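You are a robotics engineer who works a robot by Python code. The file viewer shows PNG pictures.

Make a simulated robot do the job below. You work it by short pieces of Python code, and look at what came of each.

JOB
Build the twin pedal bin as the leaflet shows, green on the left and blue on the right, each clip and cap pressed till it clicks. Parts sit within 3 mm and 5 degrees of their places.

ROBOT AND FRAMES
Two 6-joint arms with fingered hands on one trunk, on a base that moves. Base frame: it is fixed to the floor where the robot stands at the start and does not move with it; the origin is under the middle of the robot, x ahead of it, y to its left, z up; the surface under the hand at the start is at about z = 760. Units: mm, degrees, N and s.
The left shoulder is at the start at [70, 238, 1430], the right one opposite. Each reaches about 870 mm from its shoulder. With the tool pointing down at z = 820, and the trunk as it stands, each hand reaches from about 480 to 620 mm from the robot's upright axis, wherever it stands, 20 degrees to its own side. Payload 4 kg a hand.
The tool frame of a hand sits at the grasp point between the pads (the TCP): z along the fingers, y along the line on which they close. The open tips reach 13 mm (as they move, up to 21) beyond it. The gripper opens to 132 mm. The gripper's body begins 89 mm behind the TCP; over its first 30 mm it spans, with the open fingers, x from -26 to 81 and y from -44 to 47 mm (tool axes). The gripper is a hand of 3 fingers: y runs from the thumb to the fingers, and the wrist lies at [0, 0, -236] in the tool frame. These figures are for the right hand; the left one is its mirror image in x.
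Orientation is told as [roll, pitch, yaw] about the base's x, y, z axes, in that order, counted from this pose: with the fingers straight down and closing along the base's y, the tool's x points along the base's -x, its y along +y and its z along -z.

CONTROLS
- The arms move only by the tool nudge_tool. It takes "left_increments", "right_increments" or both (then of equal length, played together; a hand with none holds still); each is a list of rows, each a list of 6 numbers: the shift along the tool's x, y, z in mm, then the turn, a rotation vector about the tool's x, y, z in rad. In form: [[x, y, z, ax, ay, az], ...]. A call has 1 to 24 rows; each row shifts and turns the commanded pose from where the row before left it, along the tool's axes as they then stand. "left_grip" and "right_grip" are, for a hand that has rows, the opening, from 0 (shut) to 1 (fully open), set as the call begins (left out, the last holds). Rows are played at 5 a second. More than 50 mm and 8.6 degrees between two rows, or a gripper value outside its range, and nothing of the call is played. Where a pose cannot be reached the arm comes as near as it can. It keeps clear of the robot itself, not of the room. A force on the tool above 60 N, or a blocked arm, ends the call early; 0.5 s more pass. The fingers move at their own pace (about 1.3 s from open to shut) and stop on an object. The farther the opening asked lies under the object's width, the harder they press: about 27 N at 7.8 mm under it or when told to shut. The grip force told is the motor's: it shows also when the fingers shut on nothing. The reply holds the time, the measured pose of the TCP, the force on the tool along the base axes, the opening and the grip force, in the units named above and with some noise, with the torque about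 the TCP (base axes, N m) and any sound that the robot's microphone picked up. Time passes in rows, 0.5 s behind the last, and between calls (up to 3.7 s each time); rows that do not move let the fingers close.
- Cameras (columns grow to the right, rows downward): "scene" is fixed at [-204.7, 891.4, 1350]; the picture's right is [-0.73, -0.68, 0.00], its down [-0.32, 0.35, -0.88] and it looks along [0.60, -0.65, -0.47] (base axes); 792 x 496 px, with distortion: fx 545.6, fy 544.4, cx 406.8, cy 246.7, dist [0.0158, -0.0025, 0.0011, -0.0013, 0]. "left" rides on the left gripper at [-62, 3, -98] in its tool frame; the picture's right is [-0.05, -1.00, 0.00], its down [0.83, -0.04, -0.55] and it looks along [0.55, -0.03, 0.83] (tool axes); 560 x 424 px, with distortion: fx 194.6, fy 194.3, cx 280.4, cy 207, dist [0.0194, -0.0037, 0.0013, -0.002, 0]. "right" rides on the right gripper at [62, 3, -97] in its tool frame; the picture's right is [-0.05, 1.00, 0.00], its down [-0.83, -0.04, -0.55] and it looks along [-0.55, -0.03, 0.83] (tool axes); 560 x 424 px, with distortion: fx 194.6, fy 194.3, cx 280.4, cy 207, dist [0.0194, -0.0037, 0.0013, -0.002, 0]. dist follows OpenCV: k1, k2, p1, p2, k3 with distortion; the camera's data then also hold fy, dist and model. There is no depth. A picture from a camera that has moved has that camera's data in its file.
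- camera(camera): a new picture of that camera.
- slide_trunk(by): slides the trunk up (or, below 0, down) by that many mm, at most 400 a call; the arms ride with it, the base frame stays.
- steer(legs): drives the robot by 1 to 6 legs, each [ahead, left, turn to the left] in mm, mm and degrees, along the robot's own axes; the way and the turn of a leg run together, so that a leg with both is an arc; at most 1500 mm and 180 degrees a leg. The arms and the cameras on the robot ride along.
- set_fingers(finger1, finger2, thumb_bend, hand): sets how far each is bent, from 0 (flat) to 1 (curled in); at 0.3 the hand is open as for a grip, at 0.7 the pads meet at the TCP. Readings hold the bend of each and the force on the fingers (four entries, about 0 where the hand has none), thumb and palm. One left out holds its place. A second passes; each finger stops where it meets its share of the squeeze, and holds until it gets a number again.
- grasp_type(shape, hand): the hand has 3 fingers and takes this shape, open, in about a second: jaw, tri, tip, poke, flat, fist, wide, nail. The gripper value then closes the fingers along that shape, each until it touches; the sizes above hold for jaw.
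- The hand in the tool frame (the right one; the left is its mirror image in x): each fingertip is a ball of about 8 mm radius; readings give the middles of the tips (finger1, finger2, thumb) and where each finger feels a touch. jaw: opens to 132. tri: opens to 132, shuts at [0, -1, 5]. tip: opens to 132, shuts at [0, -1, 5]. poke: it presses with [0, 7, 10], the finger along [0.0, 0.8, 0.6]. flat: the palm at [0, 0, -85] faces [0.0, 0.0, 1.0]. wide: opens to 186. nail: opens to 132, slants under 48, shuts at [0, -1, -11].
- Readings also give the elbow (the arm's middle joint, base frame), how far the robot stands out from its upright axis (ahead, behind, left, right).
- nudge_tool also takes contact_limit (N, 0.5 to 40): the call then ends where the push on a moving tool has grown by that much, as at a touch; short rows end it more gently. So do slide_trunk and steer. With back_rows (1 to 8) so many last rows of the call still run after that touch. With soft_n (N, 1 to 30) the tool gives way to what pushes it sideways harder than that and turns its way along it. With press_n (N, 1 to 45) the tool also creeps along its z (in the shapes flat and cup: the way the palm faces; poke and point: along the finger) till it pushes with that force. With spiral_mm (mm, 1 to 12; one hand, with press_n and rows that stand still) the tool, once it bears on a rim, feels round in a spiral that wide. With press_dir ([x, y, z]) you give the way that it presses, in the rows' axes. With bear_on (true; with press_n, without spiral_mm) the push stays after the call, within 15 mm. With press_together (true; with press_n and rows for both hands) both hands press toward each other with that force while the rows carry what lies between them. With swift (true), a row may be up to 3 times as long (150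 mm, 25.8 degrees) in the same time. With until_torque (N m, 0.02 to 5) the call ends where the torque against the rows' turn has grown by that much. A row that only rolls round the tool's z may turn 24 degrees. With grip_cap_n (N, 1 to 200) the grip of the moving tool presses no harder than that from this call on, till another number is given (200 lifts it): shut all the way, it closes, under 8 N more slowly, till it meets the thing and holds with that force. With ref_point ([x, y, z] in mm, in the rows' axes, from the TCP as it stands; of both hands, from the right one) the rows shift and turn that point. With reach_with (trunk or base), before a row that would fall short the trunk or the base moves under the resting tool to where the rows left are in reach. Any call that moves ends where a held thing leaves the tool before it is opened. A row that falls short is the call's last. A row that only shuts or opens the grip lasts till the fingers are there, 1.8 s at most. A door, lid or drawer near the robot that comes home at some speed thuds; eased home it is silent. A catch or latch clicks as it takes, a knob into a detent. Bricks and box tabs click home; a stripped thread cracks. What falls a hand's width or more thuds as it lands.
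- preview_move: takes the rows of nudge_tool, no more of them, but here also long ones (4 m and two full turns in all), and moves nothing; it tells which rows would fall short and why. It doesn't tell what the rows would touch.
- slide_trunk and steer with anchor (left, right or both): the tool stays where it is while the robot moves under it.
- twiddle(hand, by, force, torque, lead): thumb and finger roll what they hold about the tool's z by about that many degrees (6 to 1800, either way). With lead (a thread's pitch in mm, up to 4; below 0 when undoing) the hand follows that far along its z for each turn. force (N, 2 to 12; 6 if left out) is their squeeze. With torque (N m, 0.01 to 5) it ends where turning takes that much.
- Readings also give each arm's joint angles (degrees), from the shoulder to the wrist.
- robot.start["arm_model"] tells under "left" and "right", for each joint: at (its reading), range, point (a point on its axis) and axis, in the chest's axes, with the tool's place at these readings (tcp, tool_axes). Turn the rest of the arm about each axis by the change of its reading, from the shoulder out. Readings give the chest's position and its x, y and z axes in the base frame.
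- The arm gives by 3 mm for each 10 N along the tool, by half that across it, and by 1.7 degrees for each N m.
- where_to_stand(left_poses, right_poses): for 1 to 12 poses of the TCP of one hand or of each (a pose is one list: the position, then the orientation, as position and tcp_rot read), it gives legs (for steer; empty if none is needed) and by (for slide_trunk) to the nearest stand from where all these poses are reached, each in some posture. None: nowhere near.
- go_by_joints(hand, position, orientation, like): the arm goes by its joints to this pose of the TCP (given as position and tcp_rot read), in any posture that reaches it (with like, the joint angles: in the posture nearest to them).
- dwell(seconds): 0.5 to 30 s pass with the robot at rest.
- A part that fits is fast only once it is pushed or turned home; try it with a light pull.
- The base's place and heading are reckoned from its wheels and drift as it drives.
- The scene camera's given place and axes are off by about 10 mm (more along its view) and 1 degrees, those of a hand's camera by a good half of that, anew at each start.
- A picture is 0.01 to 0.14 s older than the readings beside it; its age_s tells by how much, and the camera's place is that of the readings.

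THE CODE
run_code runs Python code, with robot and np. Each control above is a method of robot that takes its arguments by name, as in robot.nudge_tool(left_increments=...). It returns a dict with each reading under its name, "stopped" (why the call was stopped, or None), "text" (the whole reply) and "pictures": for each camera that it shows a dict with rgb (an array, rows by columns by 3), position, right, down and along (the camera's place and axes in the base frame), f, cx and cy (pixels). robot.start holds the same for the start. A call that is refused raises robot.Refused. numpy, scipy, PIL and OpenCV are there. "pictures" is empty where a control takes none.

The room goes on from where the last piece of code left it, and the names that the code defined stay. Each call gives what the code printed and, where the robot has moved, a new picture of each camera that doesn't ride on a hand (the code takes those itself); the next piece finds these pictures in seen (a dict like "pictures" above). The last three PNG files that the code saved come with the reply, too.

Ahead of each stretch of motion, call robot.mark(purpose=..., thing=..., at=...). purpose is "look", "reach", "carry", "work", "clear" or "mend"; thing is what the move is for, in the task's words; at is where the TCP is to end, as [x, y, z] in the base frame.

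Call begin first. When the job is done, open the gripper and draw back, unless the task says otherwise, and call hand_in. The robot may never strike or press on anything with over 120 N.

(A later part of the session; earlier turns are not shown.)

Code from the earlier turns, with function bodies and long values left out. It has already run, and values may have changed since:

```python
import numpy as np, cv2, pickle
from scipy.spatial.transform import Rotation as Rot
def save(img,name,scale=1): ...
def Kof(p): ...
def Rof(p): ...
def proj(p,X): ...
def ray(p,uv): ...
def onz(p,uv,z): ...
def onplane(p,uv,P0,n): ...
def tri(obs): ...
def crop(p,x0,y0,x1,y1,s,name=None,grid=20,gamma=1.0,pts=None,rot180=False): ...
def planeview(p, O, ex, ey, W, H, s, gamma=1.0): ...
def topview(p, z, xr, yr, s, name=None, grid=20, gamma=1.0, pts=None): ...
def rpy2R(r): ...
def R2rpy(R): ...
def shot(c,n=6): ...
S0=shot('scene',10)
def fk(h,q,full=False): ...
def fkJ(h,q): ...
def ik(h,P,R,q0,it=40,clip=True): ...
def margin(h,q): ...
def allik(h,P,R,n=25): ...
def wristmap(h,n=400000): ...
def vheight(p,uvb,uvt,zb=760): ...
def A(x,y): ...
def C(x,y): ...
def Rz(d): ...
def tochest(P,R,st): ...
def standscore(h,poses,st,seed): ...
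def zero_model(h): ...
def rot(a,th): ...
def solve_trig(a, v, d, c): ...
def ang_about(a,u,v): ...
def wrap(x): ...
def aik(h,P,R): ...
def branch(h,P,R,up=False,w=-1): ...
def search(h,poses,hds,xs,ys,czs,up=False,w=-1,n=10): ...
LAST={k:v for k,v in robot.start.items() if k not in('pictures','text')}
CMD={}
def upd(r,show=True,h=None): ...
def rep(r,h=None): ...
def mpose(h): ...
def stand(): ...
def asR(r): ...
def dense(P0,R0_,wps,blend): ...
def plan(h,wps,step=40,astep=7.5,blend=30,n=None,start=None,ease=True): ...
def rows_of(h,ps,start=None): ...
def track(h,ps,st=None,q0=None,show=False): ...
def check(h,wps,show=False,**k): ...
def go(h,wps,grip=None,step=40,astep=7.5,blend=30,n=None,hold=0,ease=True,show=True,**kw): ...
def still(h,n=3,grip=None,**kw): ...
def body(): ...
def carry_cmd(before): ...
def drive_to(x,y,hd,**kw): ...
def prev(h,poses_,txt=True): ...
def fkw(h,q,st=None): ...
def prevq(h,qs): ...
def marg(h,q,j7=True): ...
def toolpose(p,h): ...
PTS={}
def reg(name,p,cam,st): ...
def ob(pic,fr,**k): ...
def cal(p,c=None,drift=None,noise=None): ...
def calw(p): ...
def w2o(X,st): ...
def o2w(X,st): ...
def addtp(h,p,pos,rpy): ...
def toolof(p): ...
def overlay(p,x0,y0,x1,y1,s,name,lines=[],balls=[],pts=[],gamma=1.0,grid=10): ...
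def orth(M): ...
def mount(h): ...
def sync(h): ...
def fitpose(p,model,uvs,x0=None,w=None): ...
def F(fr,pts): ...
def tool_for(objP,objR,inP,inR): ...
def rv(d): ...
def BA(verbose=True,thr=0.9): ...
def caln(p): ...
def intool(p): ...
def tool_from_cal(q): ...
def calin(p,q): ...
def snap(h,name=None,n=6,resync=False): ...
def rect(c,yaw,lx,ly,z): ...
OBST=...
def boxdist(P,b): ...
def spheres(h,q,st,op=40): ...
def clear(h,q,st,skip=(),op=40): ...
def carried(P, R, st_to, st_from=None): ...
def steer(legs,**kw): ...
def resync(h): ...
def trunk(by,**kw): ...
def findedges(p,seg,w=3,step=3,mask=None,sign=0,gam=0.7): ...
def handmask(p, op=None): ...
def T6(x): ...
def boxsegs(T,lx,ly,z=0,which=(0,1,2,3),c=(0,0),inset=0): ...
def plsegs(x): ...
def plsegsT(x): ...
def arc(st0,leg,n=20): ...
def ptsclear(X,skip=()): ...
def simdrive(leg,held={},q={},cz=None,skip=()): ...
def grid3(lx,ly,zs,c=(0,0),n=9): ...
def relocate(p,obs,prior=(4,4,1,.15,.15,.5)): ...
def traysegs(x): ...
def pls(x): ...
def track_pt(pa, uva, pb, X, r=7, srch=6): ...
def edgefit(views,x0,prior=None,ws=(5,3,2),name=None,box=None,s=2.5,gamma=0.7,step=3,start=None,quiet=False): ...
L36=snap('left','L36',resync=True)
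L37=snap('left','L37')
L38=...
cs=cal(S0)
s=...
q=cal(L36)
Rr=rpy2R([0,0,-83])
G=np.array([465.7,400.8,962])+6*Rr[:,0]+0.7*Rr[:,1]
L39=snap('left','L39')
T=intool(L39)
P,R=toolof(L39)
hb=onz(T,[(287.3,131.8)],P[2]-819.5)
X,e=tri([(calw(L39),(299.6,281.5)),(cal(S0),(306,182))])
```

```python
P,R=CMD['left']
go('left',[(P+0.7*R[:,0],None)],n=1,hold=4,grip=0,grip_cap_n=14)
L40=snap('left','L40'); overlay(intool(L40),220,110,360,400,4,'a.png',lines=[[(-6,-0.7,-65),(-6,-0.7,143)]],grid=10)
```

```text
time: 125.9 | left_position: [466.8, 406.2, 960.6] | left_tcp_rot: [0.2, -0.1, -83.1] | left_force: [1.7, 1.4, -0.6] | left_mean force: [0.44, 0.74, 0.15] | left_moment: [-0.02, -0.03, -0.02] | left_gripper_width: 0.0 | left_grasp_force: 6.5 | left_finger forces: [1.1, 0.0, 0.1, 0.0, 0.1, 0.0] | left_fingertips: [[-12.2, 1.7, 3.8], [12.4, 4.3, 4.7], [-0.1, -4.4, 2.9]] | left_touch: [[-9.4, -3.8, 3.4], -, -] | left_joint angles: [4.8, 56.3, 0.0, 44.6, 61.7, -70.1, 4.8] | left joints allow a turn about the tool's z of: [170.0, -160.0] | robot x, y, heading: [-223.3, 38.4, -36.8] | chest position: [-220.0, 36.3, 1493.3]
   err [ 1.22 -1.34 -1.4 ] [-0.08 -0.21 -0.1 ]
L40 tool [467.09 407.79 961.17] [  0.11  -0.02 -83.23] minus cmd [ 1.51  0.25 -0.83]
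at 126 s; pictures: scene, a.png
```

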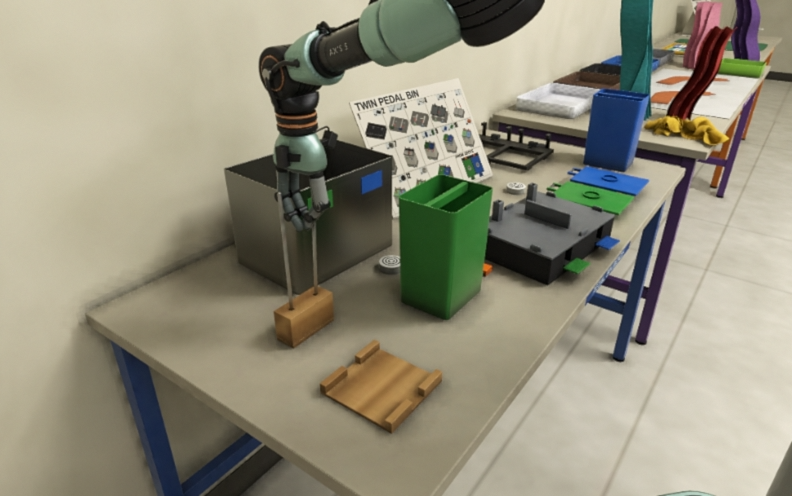

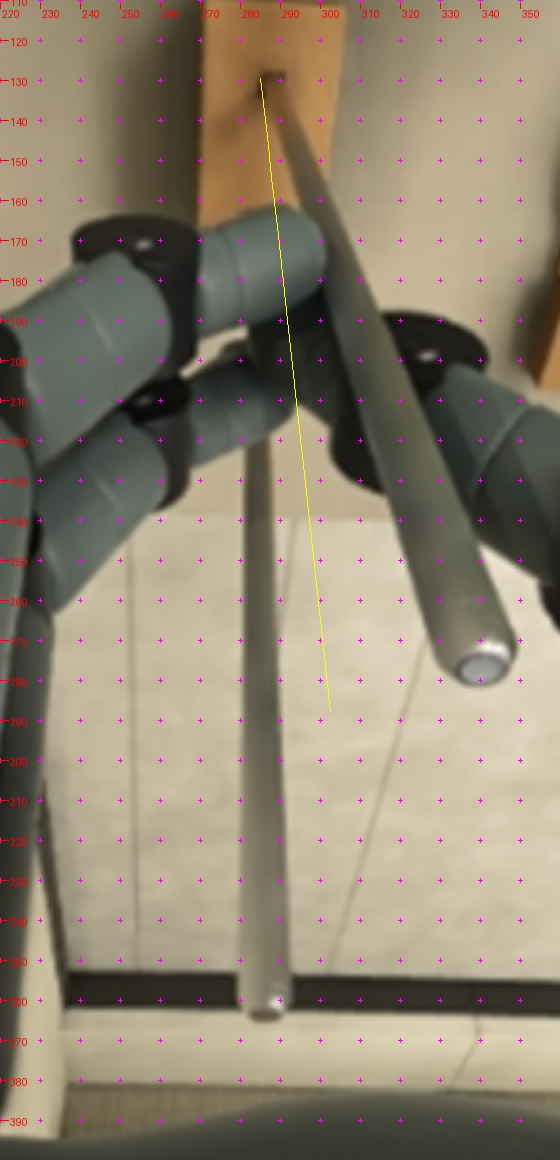

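```python
def Rh(phi,down=0):
    # tool pointing along heading phi, 'down' degrees below level, camera on top (left hand)
    return rpy2R([0,0,phi])@rv([0,-(90-down),0])
print(Rh(0))
st=stand()
def show(h,P,R,st=None,skip=()):
    st=st or stand()
    for q in aik(h,*tochest(P,R,st)):
        if marg(h,q)>-5: print('   ',q.round(0),round(marg(h,q)),clear(h,q,st,skip,op=24))
for P,phi in [((465,401,965),7),((465,401,965),20),((465,401,965),35),((459,456,965),20),((459,456,965),35),((465,401,1060),20),((480,250,1075),10),((480,60,1075),-10),((396,-61,1075),-25),((392,-202,1075),-40),((392,-202,985),-40),((392,-202,985),-20),((396,-61,985),-25),((396,-61,985),-10)]:
    print(P,phi); show('left',P,Rh(phi),skip=('rod1','rod2'))
```

```text
[[-0.  0.  1.]
 [ 0.  1.  0.]
 [-1.  0. -0.]]
(465, 401, 965) 7
    [-14.  32.   0.  41.  61.  51.  86.] 19 (78, 'gbucket', 'knuckle')
    [ -14.   32.    0.   41. -119.  -51.  -94.] 19 (78, 'gbucket', 'knuckle')
(465, 401, 965) 20
    [-12.  29.   0.  47.  79.  53.  67.] 25 (39, 'gbucket', 'wrist')
    [ -12.   29.    0.   47. -101.  -53. -113.] 25 (39, 'gbucket', 'wrist')
(465, 401, 965) 35
    [-4. 25.  0. 44. 93. 61. 53.] 22 (-22, 'gbucket', 'wrist')
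    [  -4.   25.    0.   44.  -87.  -61. -127.] 22 (-22, 'gbucket', 'wrist')
(459, 456, 965) 20
    [-12.  32.   0.  39.  75.  53.  77.] 17 (90, 'gbucket', 'wrist')
    [ -12.   32.    0.   39. -105.  -53. -103.] 17 (90, 'gbucket', 'wrist')
(459, 456, 965) 35
    [-7. 29.  0. 40. 93. 58. 60.] 18 (29, 'gbucket', 'wrist')
    [  -7.   29.    0.   40.  -87.  -58. -120.] 18 (29, 'gbucket', 'wrist')
(465, 401, 1060) 20
    [-30.  41.   0.  80. 107.  58.  46.] 36 (69, 'gbucket', 'wrist')
    [ -30.   41.    0.   80.  -73.  -58. -134.] 36 (69, 'gbucket', 'wrist')
(480, 250, 1075) 10
    [-22.  30.   0.  88.  99.  50.  31.] 44 (54, 'gbucket', 'wrist')
    [ -22.   30.    0.   88.  -81.  -50. -149.] 23 (54, 'gbucket', 'wrist')
(480, 60, 1075) -10
    [-11.  15.   0.  86.  77.  29.  31.] 38 (58, 'gbucket', 'hand')
    [ -11.   15.    0.   86. -103.  -29. -149.] 23 (59, 'gbucket', 'hand')
(396, -61, 1075) -25
    [-14.   1.   0.  91.  44.  18.  48.] 21 (115, 'gbucket', 'hand')
    [ -14.    1.    0.   91. -136.  -18. -132.] 21 (115, 'gbucket', 'hand')
(392, -202, 1075) -40
    [ -0.  -6.   0.  77. -14.  13.  97.] 6 (155, 'gbucket', 'wrist')
    [ -0.  -6.   0.  77. 166. -13. -83.] -2 (155, 'gbucket', 'wrist')
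(392, -202, 985) -40
    [10. -5.  0. 46. -4. 34. 89.] 9 (93, 'tubes', 'knuckle')
(392, -202, 985) -20
(396, -61, 985) -25
    [-6.  1.  0. 65. 22. 33. 71.] 20 (80, 'gbucket', 'hand')
    [  -6.    1.    0.   65. -158.  -33. -109.] 6 (80, 'gbucket', 'hand')
(396, -61, 985) -10
    [-2. -6.  0. 60. 41. 42. 50.] 7 (95, 'tubes', 'dist')
    [  -2.   -6.    0.   60. -139.  -42. -130.] 7 (95, 'tubes', 'dist')
at 126 s; pictures: none, as the robot has not moved
```

```python
import inspect
p=snap('left','L41',3)
from PIL import Image
Image.fromarray(p['rgb']).resize((1120,848)).save('a.png')
s=robot.camera(camera='scene')['pictures']['scene']
Image.fromarray(s['rgb']).resize((1584,992)).save('b.png')
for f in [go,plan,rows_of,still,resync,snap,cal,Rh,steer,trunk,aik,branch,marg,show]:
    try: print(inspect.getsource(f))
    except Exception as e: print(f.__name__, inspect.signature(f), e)
print(CMD)
print(LAST.keys())
```

```text
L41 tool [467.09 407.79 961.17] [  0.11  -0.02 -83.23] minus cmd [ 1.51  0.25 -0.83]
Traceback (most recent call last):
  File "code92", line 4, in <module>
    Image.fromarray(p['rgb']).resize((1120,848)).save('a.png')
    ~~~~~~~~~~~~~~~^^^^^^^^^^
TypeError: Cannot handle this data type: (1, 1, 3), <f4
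at 126 s; pictures: none, as the robot has not moved
```

```python
Image.fromarray(np.clip(p['rgb'],0,255).astype(np.uint8)).resize((1120,848)).save('a.png')
s=robot.camera(camera='scene')['pictures']['scene']
Image.fromarray(s['rgb']).resize((1584,992)).save('b.png')
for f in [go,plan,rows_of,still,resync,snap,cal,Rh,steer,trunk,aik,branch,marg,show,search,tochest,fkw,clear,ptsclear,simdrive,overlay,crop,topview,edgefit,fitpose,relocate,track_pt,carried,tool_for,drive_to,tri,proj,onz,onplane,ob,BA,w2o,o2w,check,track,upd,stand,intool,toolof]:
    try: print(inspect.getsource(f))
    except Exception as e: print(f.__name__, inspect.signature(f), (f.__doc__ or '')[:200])
print(CMD)
print(LAST.keys())
```

```text
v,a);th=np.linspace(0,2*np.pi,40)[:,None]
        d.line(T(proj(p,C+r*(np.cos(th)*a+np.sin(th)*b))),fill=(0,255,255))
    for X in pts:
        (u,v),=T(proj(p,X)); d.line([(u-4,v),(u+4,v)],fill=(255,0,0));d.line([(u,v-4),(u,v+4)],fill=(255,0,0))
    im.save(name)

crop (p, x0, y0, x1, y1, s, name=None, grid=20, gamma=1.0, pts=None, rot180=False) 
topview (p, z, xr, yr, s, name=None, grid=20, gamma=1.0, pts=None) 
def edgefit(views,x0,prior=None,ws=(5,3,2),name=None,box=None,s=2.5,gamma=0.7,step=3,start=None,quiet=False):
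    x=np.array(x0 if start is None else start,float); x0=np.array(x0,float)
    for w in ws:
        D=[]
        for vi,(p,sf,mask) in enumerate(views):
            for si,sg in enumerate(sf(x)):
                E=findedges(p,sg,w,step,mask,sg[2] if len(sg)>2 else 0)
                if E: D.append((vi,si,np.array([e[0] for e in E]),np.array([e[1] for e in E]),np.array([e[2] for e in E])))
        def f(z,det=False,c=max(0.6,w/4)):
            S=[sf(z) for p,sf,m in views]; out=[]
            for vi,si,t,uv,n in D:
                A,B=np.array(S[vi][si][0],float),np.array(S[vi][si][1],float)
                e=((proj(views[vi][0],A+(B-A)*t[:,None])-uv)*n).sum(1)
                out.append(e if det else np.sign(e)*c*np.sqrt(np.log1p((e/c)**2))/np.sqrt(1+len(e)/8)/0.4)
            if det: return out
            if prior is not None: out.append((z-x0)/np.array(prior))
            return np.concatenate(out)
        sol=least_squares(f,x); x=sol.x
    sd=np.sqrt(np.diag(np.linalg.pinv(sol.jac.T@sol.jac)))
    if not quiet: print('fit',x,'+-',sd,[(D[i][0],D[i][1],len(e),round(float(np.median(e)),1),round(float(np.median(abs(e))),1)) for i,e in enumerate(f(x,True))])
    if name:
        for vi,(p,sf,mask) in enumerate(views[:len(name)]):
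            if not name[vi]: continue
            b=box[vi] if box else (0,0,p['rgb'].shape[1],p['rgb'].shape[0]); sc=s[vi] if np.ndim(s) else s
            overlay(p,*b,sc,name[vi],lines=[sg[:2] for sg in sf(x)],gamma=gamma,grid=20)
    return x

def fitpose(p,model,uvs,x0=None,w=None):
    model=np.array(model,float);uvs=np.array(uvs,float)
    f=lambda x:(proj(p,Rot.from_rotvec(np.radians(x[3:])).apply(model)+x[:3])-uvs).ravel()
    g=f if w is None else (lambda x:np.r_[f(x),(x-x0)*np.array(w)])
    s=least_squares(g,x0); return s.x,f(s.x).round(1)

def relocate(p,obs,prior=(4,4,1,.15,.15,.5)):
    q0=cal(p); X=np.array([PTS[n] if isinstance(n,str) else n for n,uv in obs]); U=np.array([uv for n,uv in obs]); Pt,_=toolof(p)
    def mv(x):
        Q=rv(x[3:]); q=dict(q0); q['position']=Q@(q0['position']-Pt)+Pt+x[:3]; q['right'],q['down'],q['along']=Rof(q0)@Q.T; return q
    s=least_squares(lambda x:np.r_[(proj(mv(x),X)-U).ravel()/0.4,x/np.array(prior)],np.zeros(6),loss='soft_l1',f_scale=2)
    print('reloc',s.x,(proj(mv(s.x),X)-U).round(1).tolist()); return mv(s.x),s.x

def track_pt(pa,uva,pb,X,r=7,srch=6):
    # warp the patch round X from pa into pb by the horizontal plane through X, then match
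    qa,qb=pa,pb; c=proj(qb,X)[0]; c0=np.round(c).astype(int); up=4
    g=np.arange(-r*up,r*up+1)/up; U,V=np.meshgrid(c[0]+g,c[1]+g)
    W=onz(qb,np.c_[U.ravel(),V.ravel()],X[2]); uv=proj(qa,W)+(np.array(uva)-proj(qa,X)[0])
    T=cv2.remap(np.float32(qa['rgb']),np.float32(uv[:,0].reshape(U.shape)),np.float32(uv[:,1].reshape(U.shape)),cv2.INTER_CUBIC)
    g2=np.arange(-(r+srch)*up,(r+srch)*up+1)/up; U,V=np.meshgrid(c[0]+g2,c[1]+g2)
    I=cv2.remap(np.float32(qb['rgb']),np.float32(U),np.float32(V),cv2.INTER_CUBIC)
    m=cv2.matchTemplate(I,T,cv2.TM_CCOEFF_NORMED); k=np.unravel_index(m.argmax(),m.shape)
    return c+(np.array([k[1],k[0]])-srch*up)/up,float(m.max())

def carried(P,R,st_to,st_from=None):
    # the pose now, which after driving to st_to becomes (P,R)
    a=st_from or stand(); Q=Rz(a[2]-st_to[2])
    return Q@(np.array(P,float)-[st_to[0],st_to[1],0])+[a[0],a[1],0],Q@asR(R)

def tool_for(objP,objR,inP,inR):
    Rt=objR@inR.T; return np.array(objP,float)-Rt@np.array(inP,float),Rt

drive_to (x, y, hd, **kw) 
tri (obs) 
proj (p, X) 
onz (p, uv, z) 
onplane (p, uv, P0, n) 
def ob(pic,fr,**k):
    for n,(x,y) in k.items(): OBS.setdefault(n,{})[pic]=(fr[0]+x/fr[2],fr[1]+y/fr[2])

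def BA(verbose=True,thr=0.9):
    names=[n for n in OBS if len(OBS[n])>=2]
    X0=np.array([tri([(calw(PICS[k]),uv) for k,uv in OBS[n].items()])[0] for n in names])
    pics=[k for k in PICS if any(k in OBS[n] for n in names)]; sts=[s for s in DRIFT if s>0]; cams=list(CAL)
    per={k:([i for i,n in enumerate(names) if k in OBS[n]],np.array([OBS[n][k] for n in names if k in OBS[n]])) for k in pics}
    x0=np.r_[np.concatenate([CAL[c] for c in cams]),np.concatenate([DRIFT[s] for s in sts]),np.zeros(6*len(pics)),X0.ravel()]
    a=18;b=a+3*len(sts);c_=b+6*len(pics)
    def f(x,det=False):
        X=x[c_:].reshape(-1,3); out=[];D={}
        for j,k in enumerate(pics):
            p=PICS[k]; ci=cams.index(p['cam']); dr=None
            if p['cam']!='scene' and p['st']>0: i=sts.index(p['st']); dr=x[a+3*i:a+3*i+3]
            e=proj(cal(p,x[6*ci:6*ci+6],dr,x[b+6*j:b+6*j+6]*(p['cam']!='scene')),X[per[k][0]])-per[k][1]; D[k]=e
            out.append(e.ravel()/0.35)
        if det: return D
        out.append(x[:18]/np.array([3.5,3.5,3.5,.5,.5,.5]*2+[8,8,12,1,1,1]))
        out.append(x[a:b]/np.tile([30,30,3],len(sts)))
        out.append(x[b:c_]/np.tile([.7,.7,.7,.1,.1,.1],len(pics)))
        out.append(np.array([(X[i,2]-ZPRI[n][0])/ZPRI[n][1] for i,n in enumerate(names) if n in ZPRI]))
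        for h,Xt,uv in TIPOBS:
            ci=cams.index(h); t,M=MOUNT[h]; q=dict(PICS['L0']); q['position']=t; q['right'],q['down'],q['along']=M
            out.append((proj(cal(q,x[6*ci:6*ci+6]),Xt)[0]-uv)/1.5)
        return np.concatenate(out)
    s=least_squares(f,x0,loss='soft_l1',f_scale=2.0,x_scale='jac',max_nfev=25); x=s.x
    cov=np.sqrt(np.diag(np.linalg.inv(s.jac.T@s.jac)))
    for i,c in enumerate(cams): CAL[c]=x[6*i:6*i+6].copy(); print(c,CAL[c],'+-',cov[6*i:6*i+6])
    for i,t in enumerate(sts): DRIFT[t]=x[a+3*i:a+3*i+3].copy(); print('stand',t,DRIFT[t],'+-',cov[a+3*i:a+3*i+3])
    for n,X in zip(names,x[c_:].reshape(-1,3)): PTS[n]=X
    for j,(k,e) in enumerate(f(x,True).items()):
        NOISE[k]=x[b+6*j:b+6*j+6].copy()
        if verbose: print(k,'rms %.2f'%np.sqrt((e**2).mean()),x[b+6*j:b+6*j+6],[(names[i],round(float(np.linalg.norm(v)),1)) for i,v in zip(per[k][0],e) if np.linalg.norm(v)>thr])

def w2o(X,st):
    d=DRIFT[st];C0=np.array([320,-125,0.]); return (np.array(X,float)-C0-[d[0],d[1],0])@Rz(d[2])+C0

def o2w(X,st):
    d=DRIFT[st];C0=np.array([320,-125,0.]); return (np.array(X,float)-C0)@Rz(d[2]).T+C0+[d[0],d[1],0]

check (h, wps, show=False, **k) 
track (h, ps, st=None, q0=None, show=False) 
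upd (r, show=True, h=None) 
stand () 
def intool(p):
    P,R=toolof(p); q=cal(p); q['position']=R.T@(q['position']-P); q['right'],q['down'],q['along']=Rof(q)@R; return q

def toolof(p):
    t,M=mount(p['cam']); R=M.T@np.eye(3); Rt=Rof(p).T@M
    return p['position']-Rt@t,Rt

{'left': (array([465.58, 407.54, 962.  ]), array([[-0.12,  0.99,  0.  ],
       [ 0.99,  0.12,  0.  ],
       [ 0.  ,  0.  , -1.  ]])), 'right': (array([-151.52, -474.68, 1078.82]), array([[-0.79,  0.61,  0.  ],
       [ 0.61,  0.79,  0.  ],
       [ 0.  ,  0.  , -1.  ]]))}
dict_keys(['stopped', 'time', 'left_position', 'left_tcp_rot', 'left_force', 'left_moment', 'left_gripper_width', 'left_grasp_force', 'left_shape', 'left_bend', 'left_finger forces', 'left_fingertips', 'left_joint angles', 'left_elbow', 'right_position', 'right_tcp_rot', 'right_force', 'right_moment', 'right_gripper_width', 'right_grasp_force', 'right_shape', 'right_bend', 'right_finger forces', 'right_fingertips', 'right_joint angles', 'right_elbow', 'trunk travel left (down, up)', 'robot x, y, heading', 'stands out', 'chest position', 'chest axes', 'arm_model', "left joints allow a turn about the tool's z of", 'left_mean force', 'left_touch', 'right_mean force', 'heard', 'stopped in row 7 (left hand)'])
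at 126 s; pictures: a.png, b.png
```

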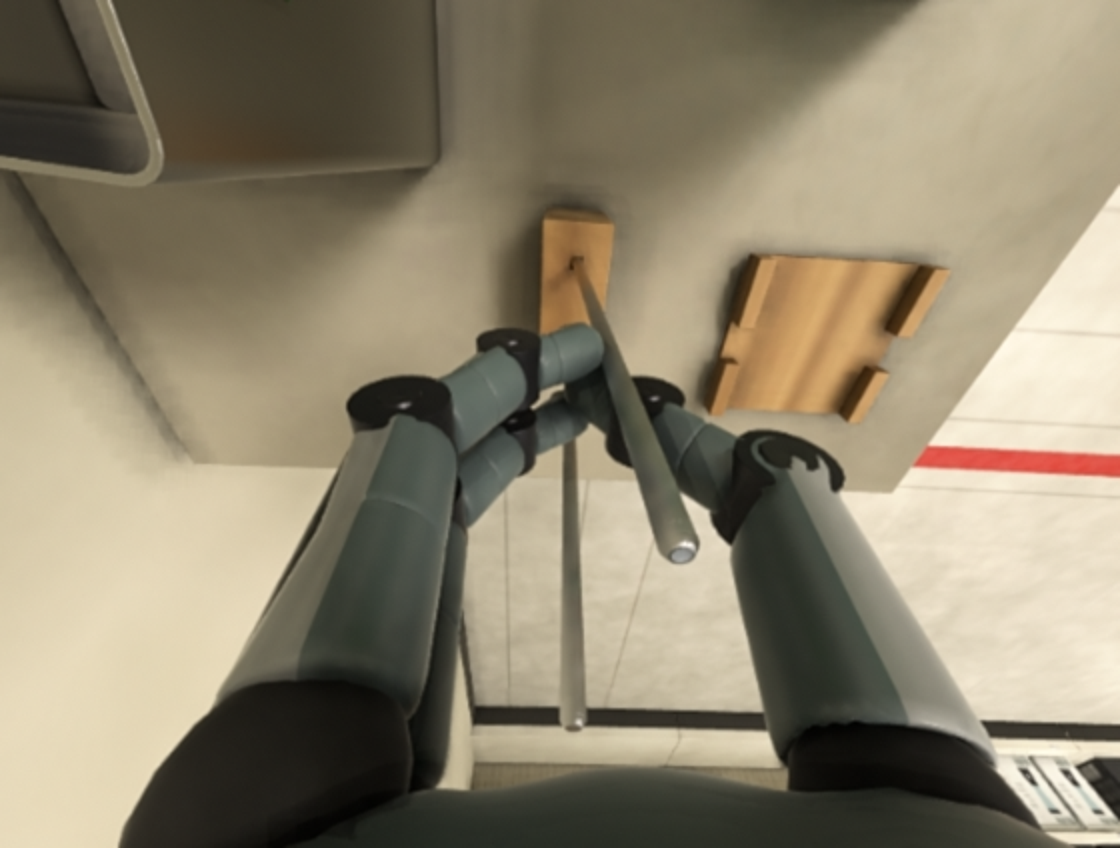

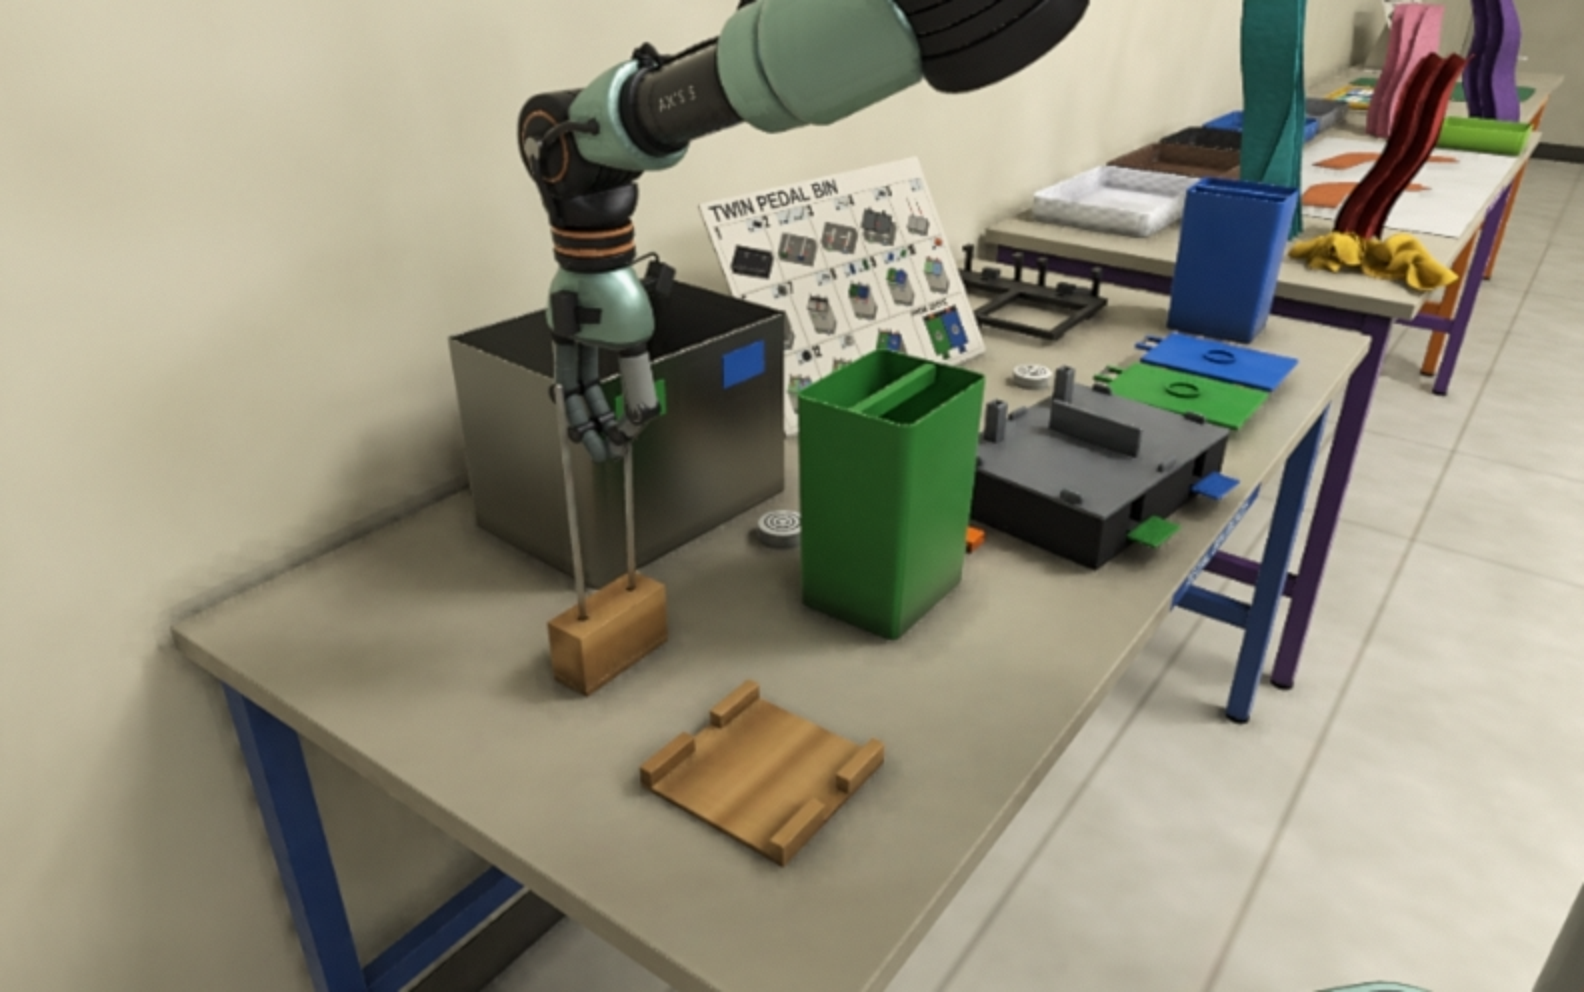

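```python
st=stand(); print(st, LAST['left_bend'],LAST['left_fingertips'],LAST['left_finger forces'])
OBST['rod1']=(tuple(w2o([450.3,464,0],4)[:2]),0,10,10,760,1030)
def jsim(h,q0,q1,skip=(),op=50,n=16,held=None,verbose=False):
    best=(999,); out=[]
    for f in np.linspace(0,1,n):
        q=np.array(q0)*(1-f)+np.array(q1)*f; c=clear(h,q,stand(),skip,op=op); best=min(best,c); out.append(fkw(h,q)[0].round(0))
        if verbose: print(q.round(0),out[-1],c,round(marg(h,q)))
    return best,out
for A in [(466,407,1060),(420,402,1070),(380,400,1070),(350,400,1050)]:
    qa=branch('left',*tochest(np.array(A,float),CMD['left'][1],st),False,-1)
    print(A,qa if qa is None else qa.round(0),marg('left',qa))
    if qa is None: continue
    for B in [(390,381,965),(380,378,1020),(390,381,1070),(350,370,1000)]:
        qb=branch('left',*tochest(np.array(B,float),Rh(15),st),False,1)
        b,o=jsim('left',qa,qb)
        print('   ',B,qb.round(0),round(marg('left',qb)),b,o[8])
```

```text
(-223.3, 38.4, -36.8, 1493.3) [0.72, 0.72, 0.7] [[-12.2, 1.7, 3.8], [12.4, 4.3, 4.7], [-0.1, -4.4, 2.9]] [1.1, 0.0, 0.1, 0.0, 0.1, 0.0]
(466, 407, 1060) [-12.  74.   0.  63.  81. -72.  16.] 40.969666460084454
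    (390, 381, 965) [-26.  26.   0.  62.  78.  57.  66.] 40 (-14, 'rod2', 'knuckle') [511. 340. 938.]
    (380, 378, 1020) [-37.  32.   0.  81.  91.  60.  54.] 29 (-7, 'gbucket', 'knuckle') [496. 293. 964.]
    (390, 381, 1070) [-45.  41.   0.  93. 103.  64.  48.] 21 (14, 'gbucket', 'knuckle') [499. 270. 997.]
    (350, 370, 1000) [-37.  27.   0.  79.  85.  61.  57.] 29 (-9, 'gbucket', 'knuckle') [481. 297. 944.]
(420, 402, 1070) None -99
(380, 400, 1070) None -99
(350, 400, 1050) None -99
at 126 s; pictures: none, as the robot has not moved
```

```python
from scipy.optimize import least_squares
from scipy.interpolate import PchipInterpolator
def wristpath(h,q0,q1,Ps,ts,wts,n):
    # TCP along Ps(ts), the wrist's three joints run from q0 to q1 by wts(ts)
    fP=PchipInterpolator(ts,np.array(Ps,float)); fw=PchipInterpolator(ts,wts); q=np.array(q0,float); out=[]
    for t in np.linspace(0,1,n+1)[1:]:
        q=q.copy(); q[4:]=np.array(q0)[4:]+(np.array(q1)-np.array(q0))[4:]*fw(t)
        def f(z):
            qq=q.copy(); qq[[0,1,3]]=z; return fkw(h,qq)[0]-fP(t)
        s=least_squares(f,q[[0,1,3]]); q[[0,1,3]]=s.x; out.append((q.copy(),fkw(h,q),np.abs(s.fun).max()))
    return out
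q0=branch('left',*tochest(*CMD['left'],st),False,-1); print(q0)
hole2=w2o(PTS['hole2'],4); print(hole2, w2o(PTS['hole1'],4))
B=np.array([463.5,402,965])-Rh(15)[:,2]*70; q1=branch('left',*tochest(B,Rh(15),st),False,1); print(B,q1)
W=wristpath('left',q0,q1,[CMD['left'][0],(464,405,1030),(440,400,1062),(400,388,1050),(388,382,1000),B],[0,.2,.36,.6,.82,1],[0,0.02,0.2,0.58,0.88,1],22)
prev=CMD['left']
for q,(P,R),e in W:
    print(q.round(0),P.round(0),round(e,1),round(marg('left',q)),clear('left',q,st,(),op=40),round(np.linalg.norm(P-prev[0])),round(np.degrees(Rot.from_matrix(prev[1].T@R).magnitude()),1)); prev=(P,R)
```

```text
[  7.02  55.4    0.    42.72  59.79 -70.75   4.  ]
[465.78 400.92 819.39] [459.27 456.4  819.82]
[395.89 383.88 965.  ] [-25.29  26.7    0.    60.7   78.22  56.93  66.11]
[ -0.  59.   0.  54.  60. -71.   4.] [465. 407. 980.] 0.0 32 (18, 'rod2', 'hand') 18 9.7
[ -6.  62.   0.  61.  60. -70.   4.] [465. 407. 997.] 0.0 39 (21, 'rod2', 'dist') 17 7.3
[-10.  65.   0.  67.  60. -70.   5.] [ 465.  406. 1012.] 0.0 45 (21, 'rod2', 'dist') 15 6.1
[-14.  68.   0.  72.  60. -69.   5.] [ 464.  405. 1025.] 0.0 46 (22, 'rod2', 'dist') 13 5.4
[-19.  73.   0.  77.  60. -67.   6.] [ 462.  404. 1037.] 0.0 47 (28, 'rod2', 'dist') 12 5.9
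[-30.  81.   0.  84.  61. -61.   9.] [ 456.  403. 1049.] 0.0 36 (36, 'rod2', 'dist') 14 9.9
[-47.  97.   0.  90.  62. -53.  13.] [ 448.  402. 1059.] 0.0 19 (41, 'rod2', 'dist') 13 16.4
[-61. 109.   0.  89.  64. -45.  17.] [ 449.  398. 1047.] 14.8 5 (36, 'rod2', 'dist') 12 10.6
[-61. 106.   0.  87.  65. -36.  21.] [ 451.  394. 1029.] 32.7 5 (29, 'rod2', 'dist') 19 10.8
[-62. 103.   0.  85.  66. -27.  25.] [ 451.  390. 1011.] 48.8 4 (27, 'rod2', 'dist') 18 12.2
[-63.  98.   0.  83.  68. -17.  30.] [449. 386. 996.] 61.0 3 (21, 'rod2', 'dist') 15 13.1
[-63.  94.   0.  82.  69.  -8.  35.] [444. 383. 987.] 67.7 3 (14, 'rod2', 'dist') 11 13.4
[-64.  89.   0.  81.  70.   2.  39.] [438. 381. 982.] 68.4 2 (7, 'rod2', 'dist') 8 12.8
[-64.  85.   0.  81.  71.  10.  43.] [430. 379. 983.] 62.7 2 (1, 'rod2', 'dist') 8 12.3
[-65.  80.   0.  81.  73.  19.  48.] [418. 379. 986.] 49.2 1 (11, 'rod2', 'dist') 12 12.7
[-66.  75.   0.  81.  74.  28.  52.] [405. 379. 994.] 29.5 0 (29, 'rod2', 'dist') 16 12.2
[-66.  71.   0.  82.  75.  35.  56.] [ 392.  381. 1005.] 6.5 0 (46, 'rod2', 'dist') 17 11.0
[-83.  90.   0.  79.  76.  41.  59.] [ 388.  382. 1000.] 0.0 -17 (39, 'rod2', 'dist') 6 19.8
[-92.  99.   0.  75.  77.  46.  61.] [388. 382. 991.] 0.0 -26 (34, 'rod2', 'knuckle') 9 8.6
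[-99. 105.   0.  70.  77.  51.  63.] [390. 382. 982.] 0.0 -33 (25, 'rod2', 'knuckle') 9 5.9
[-105.  109.    0.   66.   78.   54.   65.] [392. 383. 973.] 0.0 -39 (18, 'rod2', 'knuckle') 9 4.9
[-110.  113.    0.   61.   78.   57.   66.] [396. 384. 965.] 0.0 -44 (12, 'rod2', 'knuckle') 9 4.4
at 126 s; pictures: none, as the robot has not moved
```

```python
from scipy.optimize import minimize
import time
def clearf(h,q,st,skip=(),op=40):
    sp=spheres(h,q,st,op); C=np.array([s[0] for s in sp]); r=np.array([s[1] for s in sp])
    return min(float((boxdist(C,b)-r).min()) for n,b in OBST.items() if n not in skip)
def bez(C,t):
    from math import comb
    n=len(C)-1; return sum(comb(n,i)*(1-t)**(n-i)*t**i*np.array(C[i]) for i in range(n+1))
def optpath(h,q0,q1,want=30,skip=(),op=40,n=14,wq=1.0,mg=10,nc=2,init=None):
    idx=[0,1,3,4,5,6]; st=stand(); q0=np.array(q0,float);q1=np.array(q1,float)
    def ctrl(x):
        C=[q0]
        for k in range(nc):
            c=q0+(q1-q0)*(k+1)/(nc+1); c[idx]+=x[6*k:6*k+6]; C.append(c)
        return C+[q1]
    def res(x):
        C=ctrl(x); Q=[bez(C,t) for t in np.linspace(0,1,n)]; P=np.array([fkw(h,q,st)[0] for q in Q])
        r=[np.diff(P,axis=0).ravel()*0.3,np.diff(np.array(Q),axis=0).ravel()*wq]
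        r.append([max(0,want-clearf(h,q,st,skip,op))*2 for q in Q[1:-1]]); r.append([max(0,mg-marg(h,q))*2 for q in Q[1:-1]])
        return np.concatenate(r)
    s=least_squares(res,np.zeros(6*nc) if init is None else init,diff_step=None,max_nfev=25,x_scale=10); return ctrl(s.x),s.cost
qa=branch('left',*tochest(np.array([465,406,1040.]),CMD['left'][1],st),False,-1)
t0=time.time(); C,cst=optpath('left',qa,q1,want=35); print(time.time()-t0,cst)
prev=fkw('left',qa)
for t in np.linspace(0,1,19)[1:]:
    q=bez(C,t); P,R=fkw('left',q)
    print(q.round(0),P.round(0),round(marg('left',q)),clear('left',q,st,(),op=40),round(np.linalg.norm(P-prev[0])),round(np.degrees(Rot.from_matrix(prev[1].T@R).magnitude()),1)); prev=(P,R)
```

```text
2.630211114883423 5303.644579250087
[ -9.  67.   0.  62.  77. -66.  18.] [ 472.  383. 1017.] 40 (26, 'rod2', 'dist') 33 6.2
[-10.  64.   0.  63.  77. -59.  21.] [479. 361. 998.] 41 (36, 'rod2', 'dist') 30 6.4
[-11.  62.   0.  64.  78. -52.  24.] [486. 342. 982.] 42 (31, 'rod2', 'hand') 26 6.7
[-12.  59.   0.  64.  78. -45.  27.] [492. 325. 969.] 42 (29, 'rod2', 'hand') 22 6.9
[-13.  57.   0.  65.  78. -38.  29.] [499. 311. 959.] 43 (25, 'shell', 'dist') 18 7.0
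[-14.  54.   0.  65.  79. -31.  32.] [505. 300. 952.] 43 (21, 'shell', 'dist') 14 7.2
[-15.  52.   0.  65.  79. -24.  35.] [510. 293. 947.] 43 (19, 'shell', 'dist') 10 7.3
[-16.  50.   0.  65.  79. -17.  38.] [513. 289. 944.] 43 (19, 'shell', 'dist') 6 7.3
[-16.  47.   0.  65.  79.  -9.  41.] [515. 288. 943.] 43 (22, 'shell', 'dist') 2 7.4
[-17.  45.   0.  65.  78.  -2.  44.] [515. 290. 943.] 43 (25, 'gbucket', 'knuckle') 2 7.4
[-18.  43.   0.  65.  78.   5.  46.] [512. 295. 944.] 43 (25, 'gbucket', 'knuckle') 6 7.3
[-19.  41.   0.  64.  78.  13.  49.] [506. 303. 946.] 42 (23, 'gbucket', 'knuckle') 10 7.3
[-20.  38.   0.  64.  78.  20.  52.] [497. 313. 948.] 42 (16, 'rod2', 'knuckle') 14 7.2
[-21.  36.   0.  63.  78.  28.  55.] [485. 325. 951.] 41 (14, 'gbucket', 'knuckle') 18 7.1
[-22.  34.   0.  63.  78.  35.  58.] [468. 339. 954.] 41 (14, 'gbucket', 'knuckle') 21 7.0
[-23.  31.   0.  62.  78.  42.  60.] [448. 353. 957.] 40 (23, 'gbucket', 'knuckle') 25 6.8
[-24.  29.   0.  61.  78.  50.  63.] [424. 369. 961.] 39 (38, 'gbucket', 'knuckle') 29 6.7
[-25.  27.   0.  61.  78.  57.  66.] [396. 384. 965.] 39 (53, 'gbucket', 'knuckle') 32 6.5
at 126 s; pictures: none, as the robot has not moved
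```

```python
OBST['tmp']=((560,270),0,260,220,760,1000)
B2=np.array([392,383,1010.]); q1b=branch('left',*tochest(B2,Rh(15),st),False,1)
best=None
for init in [np.array([15,20,10,0,0,0,10,20,10,0,0,0.]),np.array([0,25,15,15,0,0,-5,30,25,15,0,0.]),np.array([20,10,10,-20,0,0,20,10,10,-20,0,0.])]:
    C,cst=optpath('left',qa,q1b,want=38,init=init); print(cst)
    if best is None or cst<best[0]: best=(cst,C)
C=best[1]; prev=fkw('left',qa)
for t in np.linspace(0,1,19)[1:]:
    q=bez(C,t); P,R=fkw('left',q)
    print(q.round(0),P.round(0),round(marg('left',q)),clear('left',q,st,(),op=40),round(np.linalg.norm(P-prev[0])),round(np.degrees(Rot.from_matrix(prev[1].T@R).magnitude()),1)); prev=(P,R)
del OBST['tmp']
```

```text
2638.9701665827406
2538.258597455898
2501.052625806195
[ -8.  68.   0.  63.  74. -66.  17.] [ 496.  379. 1041.] 41 (26, 'rod2', 'dist') 41 7.9
[ -7.  67.   0.  66.  73. -59.  20.] [ 525.  352. 1046.] 44 (42, 'tmp', 'dist') 39 7.9
[ -7.  66.   0.  68.  72. -51.  22.] [ 550.  327. 1054.] 46 (45, 'tmp', 'dist') 37 7.8
[ -7.  65.   0.  70.  71. -44.  25.] [ 571.  303. 1064.] 48 (51, 'tmp', 'dist') 34 7.7
[ -7.  64.   0.  71.  70. -37.  27.] [ 588.  280. 1075.] 49 (58, 'tmp', 'dist') 30 7.6
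[ -8.  63.   0.  73.  70. -29.  29.] [ 601.  261. 1087.] 51 (66, 'tmp', 'dist') 26 7.4
[ -9.  62.   0.  74.  69. -21.  32.] [ 608.  244. 1098.] 52 (73, 'tmp', 'dist') 22 7.3
[-10.  61.   0.  75.  69. -14.  34.] [ 612.  230. 1107.] 53 (81, 'tmp', 'dist') 17 7.2
[-12.  59.   0.  76.  70.  -6.  36.] [ 611.  221. 1115.] 54 (84, 'tmp', 'knuckle') 12 7.2
[-13.  57.   0.  77.  70.   1.  38.] [ 606.  216. 1120.] 53 (86, 'tmp', 'knuckle') 8 7.2
[-15.  55.   0.  77.  71.   9.  41.] [ 597.  216. 1121.] 51 (86, 'tmp', 'knuckle') 9 7.2
[-18.  53.   0.  78.  72.  16.  43.] [ 585.  223. 1119.] 48 (83, 'tmp', 'knuckle') 14 7.4
[-20.  50.   0.  78.  74.  24.  45.] [ 568.  235. 1113.] 46 (78, 'tmp', 'knuckle') 22 7.6
[-23.  48.   0.  78.  76.  31.  48.] [ 547.  254. 1101.] 43 (64, 'tmp', 'hand') 30 7.9
[-25.  44.   0.  78.  79.  38.  50.] [ 521.  279. 1085.] 41 (46, 'tmp', 'hand') 40 8.3
[-28.  40.   0.  77.  82.  45.  52.] [ 488.  309. 1064.] 38 (36, 'rod2', 'knuckle') 50 8.9
[-31.  36.   0.  77.  85.  52.  54.] [ 446.  345. 1039.] 35 (19, 'tmp', 'dist') 61 9.5
[-34.  32.   0.  76.  89.  58.  57.] [ 392.  383. 1010.] 32 (35, 'tmp', 'dist') 72 10.2
at 126 s; pictures: none, as the robot has not moved
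```

```python
OBST['tmp']=((560,270),0,260,220,760,1000)
B2=np.array([457,400,1075.]); q1b=branch('left',*tochest(B2,Rh(15),st),False,1); print(q1b)
qa=branch('left',*tochest(np.array([465,406,1045.]),CMD['left'][1],st),False,-1)
best=None
for init in [np.array([15,20,10,0,0,0,10,20,10,0,0,0.]),np.array([0,5,15,15,0,0,-5,10,25,15,0,0.])]:
    C,cst=optpath('left',qa,q1b,want=35,init=init,wq=0.7); print(cst)
    if best is None or cst<best[0]: best=(cst,C)
C=best[1]; prev=fkw('left',qa); PP=[]
for t in np.linspace(0,1,20)[1:]:
    q=bez(C,t); P,R=fkw('left',q); PP.append((P,R))
    print(q.round(0),P.round(0),round(marg('left',q)),clear('left',q,st,(),op=40),round(np.linalg.norm(P-prev[0])),round(np.degrees(Rot.from_matrix(prev[1].T@R).magnitude()),1)); prev=(P,R)
del OBST['tmp']
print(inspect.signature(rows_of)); 
import dis
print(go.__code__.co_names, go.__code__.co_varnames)
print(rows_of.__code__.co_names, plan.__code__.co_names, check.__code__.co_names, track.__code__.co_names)
```

```text
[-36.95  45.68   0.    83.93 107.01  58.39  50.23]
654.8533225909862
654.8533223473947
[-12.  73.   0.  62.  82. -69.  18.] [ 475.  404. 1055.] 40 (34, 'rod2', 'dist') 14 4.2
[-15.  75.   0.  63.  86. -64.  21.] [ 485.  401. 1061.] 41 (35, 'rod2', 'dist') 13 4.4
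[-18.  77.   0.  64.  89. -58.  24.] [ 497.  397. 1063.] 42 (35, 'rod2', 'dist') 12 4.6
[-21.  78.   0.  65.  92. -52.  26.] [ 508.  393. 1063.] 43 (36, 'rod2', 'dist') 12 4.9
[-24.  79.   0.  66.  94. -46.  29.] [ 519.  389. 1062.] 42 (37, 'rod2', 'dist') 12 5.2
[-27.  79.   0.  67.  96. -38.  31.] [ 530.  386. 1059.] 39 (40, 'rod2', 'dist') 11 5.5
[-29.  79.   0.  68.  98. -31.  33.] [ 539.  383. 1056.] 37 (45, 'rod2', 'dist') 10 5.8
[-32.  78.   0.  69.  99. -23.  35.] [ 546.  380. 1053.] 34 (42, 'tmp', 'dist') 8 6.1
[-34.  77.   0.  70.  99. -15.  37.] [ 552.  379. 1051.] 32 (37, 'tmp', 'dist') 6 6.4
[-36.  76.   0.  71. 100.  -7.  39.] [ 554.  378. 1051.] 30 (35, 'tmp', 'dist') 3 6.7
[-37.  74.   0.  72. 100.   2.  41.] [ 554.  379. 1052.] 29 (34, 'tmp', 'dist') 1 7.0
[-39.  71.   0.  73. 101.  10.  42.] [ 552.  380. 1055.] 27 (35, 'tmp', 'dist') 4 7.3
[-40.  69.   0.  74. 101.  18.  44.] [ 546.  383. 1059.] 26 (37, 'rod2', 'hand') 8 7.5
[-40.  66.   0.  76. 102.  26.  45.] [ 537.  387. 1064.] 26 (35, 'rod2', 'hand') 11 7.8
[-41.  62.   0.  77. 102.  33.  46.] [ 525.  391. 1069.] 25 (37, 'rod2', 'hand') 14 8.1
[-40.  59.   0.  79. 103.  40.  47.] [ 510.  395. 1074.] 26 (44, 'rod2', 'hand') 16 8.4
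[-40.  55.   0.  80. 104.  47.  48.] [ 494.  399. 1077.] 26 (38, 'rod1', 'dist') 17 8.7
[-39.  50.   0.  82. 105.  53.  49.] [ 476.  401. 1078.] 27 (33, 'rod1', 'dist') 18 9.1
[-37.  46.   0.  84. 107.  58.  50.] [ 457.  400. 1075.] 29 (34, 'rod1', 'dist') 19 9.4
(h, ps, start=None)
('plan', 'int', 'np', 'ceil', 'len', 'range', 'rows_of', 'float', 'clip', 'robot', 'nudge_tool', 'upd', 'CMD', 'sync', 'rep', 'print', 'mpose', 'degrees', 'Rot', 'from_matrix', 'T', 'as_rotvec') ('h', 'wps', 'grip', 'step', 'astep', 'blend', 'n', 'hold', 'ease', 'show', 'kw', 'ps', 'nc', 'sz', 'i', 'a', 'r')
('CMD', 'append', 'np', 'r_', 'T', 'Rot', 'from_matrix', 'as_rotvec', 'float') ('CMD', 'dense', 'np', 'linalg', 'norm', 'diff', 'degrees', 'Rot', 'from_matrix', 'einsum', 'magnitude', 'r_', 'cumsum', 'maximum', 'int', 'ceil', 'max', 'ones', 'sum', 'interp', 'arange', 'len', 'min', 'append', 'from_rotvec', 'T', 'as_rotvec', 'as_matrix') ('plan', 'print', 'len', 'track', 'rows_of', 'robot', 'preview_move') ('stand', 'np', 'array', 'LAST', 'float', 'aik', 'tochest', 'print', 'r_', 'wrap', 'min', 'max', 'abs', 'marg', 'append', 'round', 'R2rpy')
at 126 s; pictures: none, as the robot has not moved
```

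```python
wps=[(np.array([465.5,407,1000.]),CMD['left'][1]),fkw('left',qa)]+PP
ps=plan('left',wps,step=30,astep=7.8,blend=5); print(len(ps))
rows=rows_of('left',ps)
r=robot.preview_move(left_increments=rows[:24]); print(r['text'])
```

```text
20
every row is in reach
left fingertips at the last pose, as now bent (base frame): [[461.0, 403.0, 1086.0], [462.0, 405.0, 1062.0], [462.0, 396.0, 1074.0]]
at 126 s; pictures: scene
```

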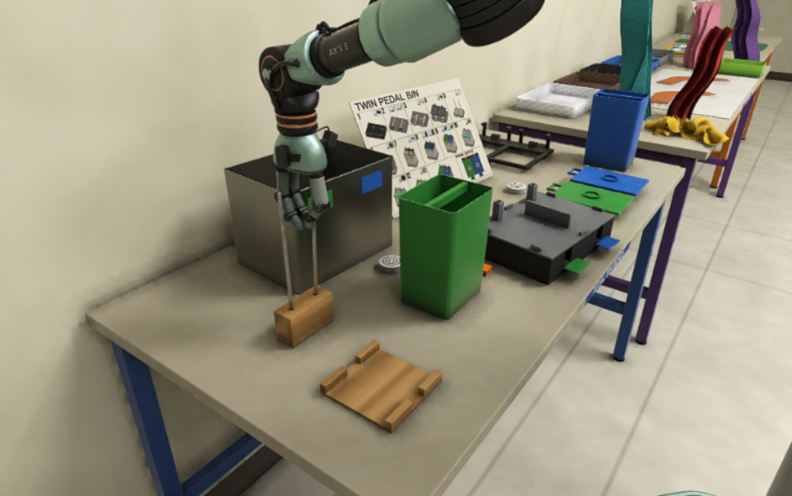

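```python
robot.mark(purpose='mend',thing='rod: grip it from the side instead',at=[457,400,1075])
r=go('left',wps,grip=42,step=30,astep=7.8,blend=5,hold=1,grip_cap_n=200)
print(r['text'])
p=snap('left','L42',5)
crop(cal(p),130,60,430,424,3,'a.png',grid=20);
```

```text
time: 131.1 | left_position: [456.6, 399.6, 1074.2] | left_tcp_rot: [-75.6, -89.6, 90.5] | left_force: [-0.7, -0.7, 0.3] | left_moment: [-0.02, 0.03, -0.02] | left_gripper_width: 42.1 | left_grasp_force: 0.1 | left_finger forces: [0.1, 0.0, 0.1, 0.0, 0.0, 0.0] | left_fingertips: [[-12.2, 29.5, 4.9], [12.3, 28.6, 5.2], [0.1, -29.2, 4.5]] | left_joint angles: [-37.4, 45.8, 0.0, 84.1, 107.1, 58.8, 51.0] | left joints allow a turn about the tool's z of: [220.0, -120.0] | robot x, y, heading: [-223.3, 38.4, -36.8] | chest position: [-221.0, 36.6, 1493.6]
   err [-0.37 -0.37 -0.66] [-0.4 -0.  -0.1]
time: 131.1
left_position: [456.6, 399.6, 1074.2]
left_tcp_rot: [-75.6, -89.6, 90.5]
left_force: [-0.7, -0.7, 0.3]
left_moment: [-0.02, 0.03, -0.02]
left_gripper_width: 42.1
left_grasp_force: 0.1
left_shape: tip
left_bend: [0.57, 0.57, 0.57]
left_finger forces: [0.1, 0.0, 0.1, 0.0, 0.0, 0.0]
left_fingertips: [[-12.2, 29.5, 4.9], [12.3, 28.6, 5.2], [0.1, -29.2, 4.5]]
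left_joint angles: [-37.4, 45.8, 0.0, 84.1, 107.1, 58.8, 51.0]
left_elbow: [26.3, 435.5, 1297.7]
right_position: [-145.7, -472.8, 1078.2]
right_tcp_rot: [0.1, 0.1, -37.0]
right_force: [-0.6, -0.3, -0.7]
right_moment: [0.0, 0.01, 0.01]
right_gripper_width: 132.0
right_grasp_force: 0.0
right_shape: jaw
right_bend: [0.3, 0.3, 0.3]
right_finger forces: [0.0, 0.0, 0.0, 0.0, 0.1, 0.0]
right_fingertips: [[11.5, 74.5, 5.5], [-12.0, 74.8, 5.0], [-0.1, -75.0, 3.6]]
right_joint angles: [-54.5, 138.3, 0.0, 120.3, 84.9, -22.8, -30.4]
right_elbow: [-268.6, -491.7, 1606.3]
left joints allow a turn about the tool's z of: [220.0, -120.0]
trunk travel left (down, up): [-939.0, 1.0]
robot x, y, heading: [-223.3, 38.4, -36.8]
stands out: [423.0, 265.0, 730.0, 528.0]
chest position: [-221.0, 36.6, 1493.6]
chest axes: [[0.7985, -0.602, -0.0013], [0.602, 0.7985, -0.0003], [0.0012, -0.0006, 1.0]]
L42 tool [ 457.1   400.31 1074.59] [-49.59 -89.71  64.42] minus cmd [ 0.14  0.34 -0.27]
at 131 s; pictures: scene, a.png
```

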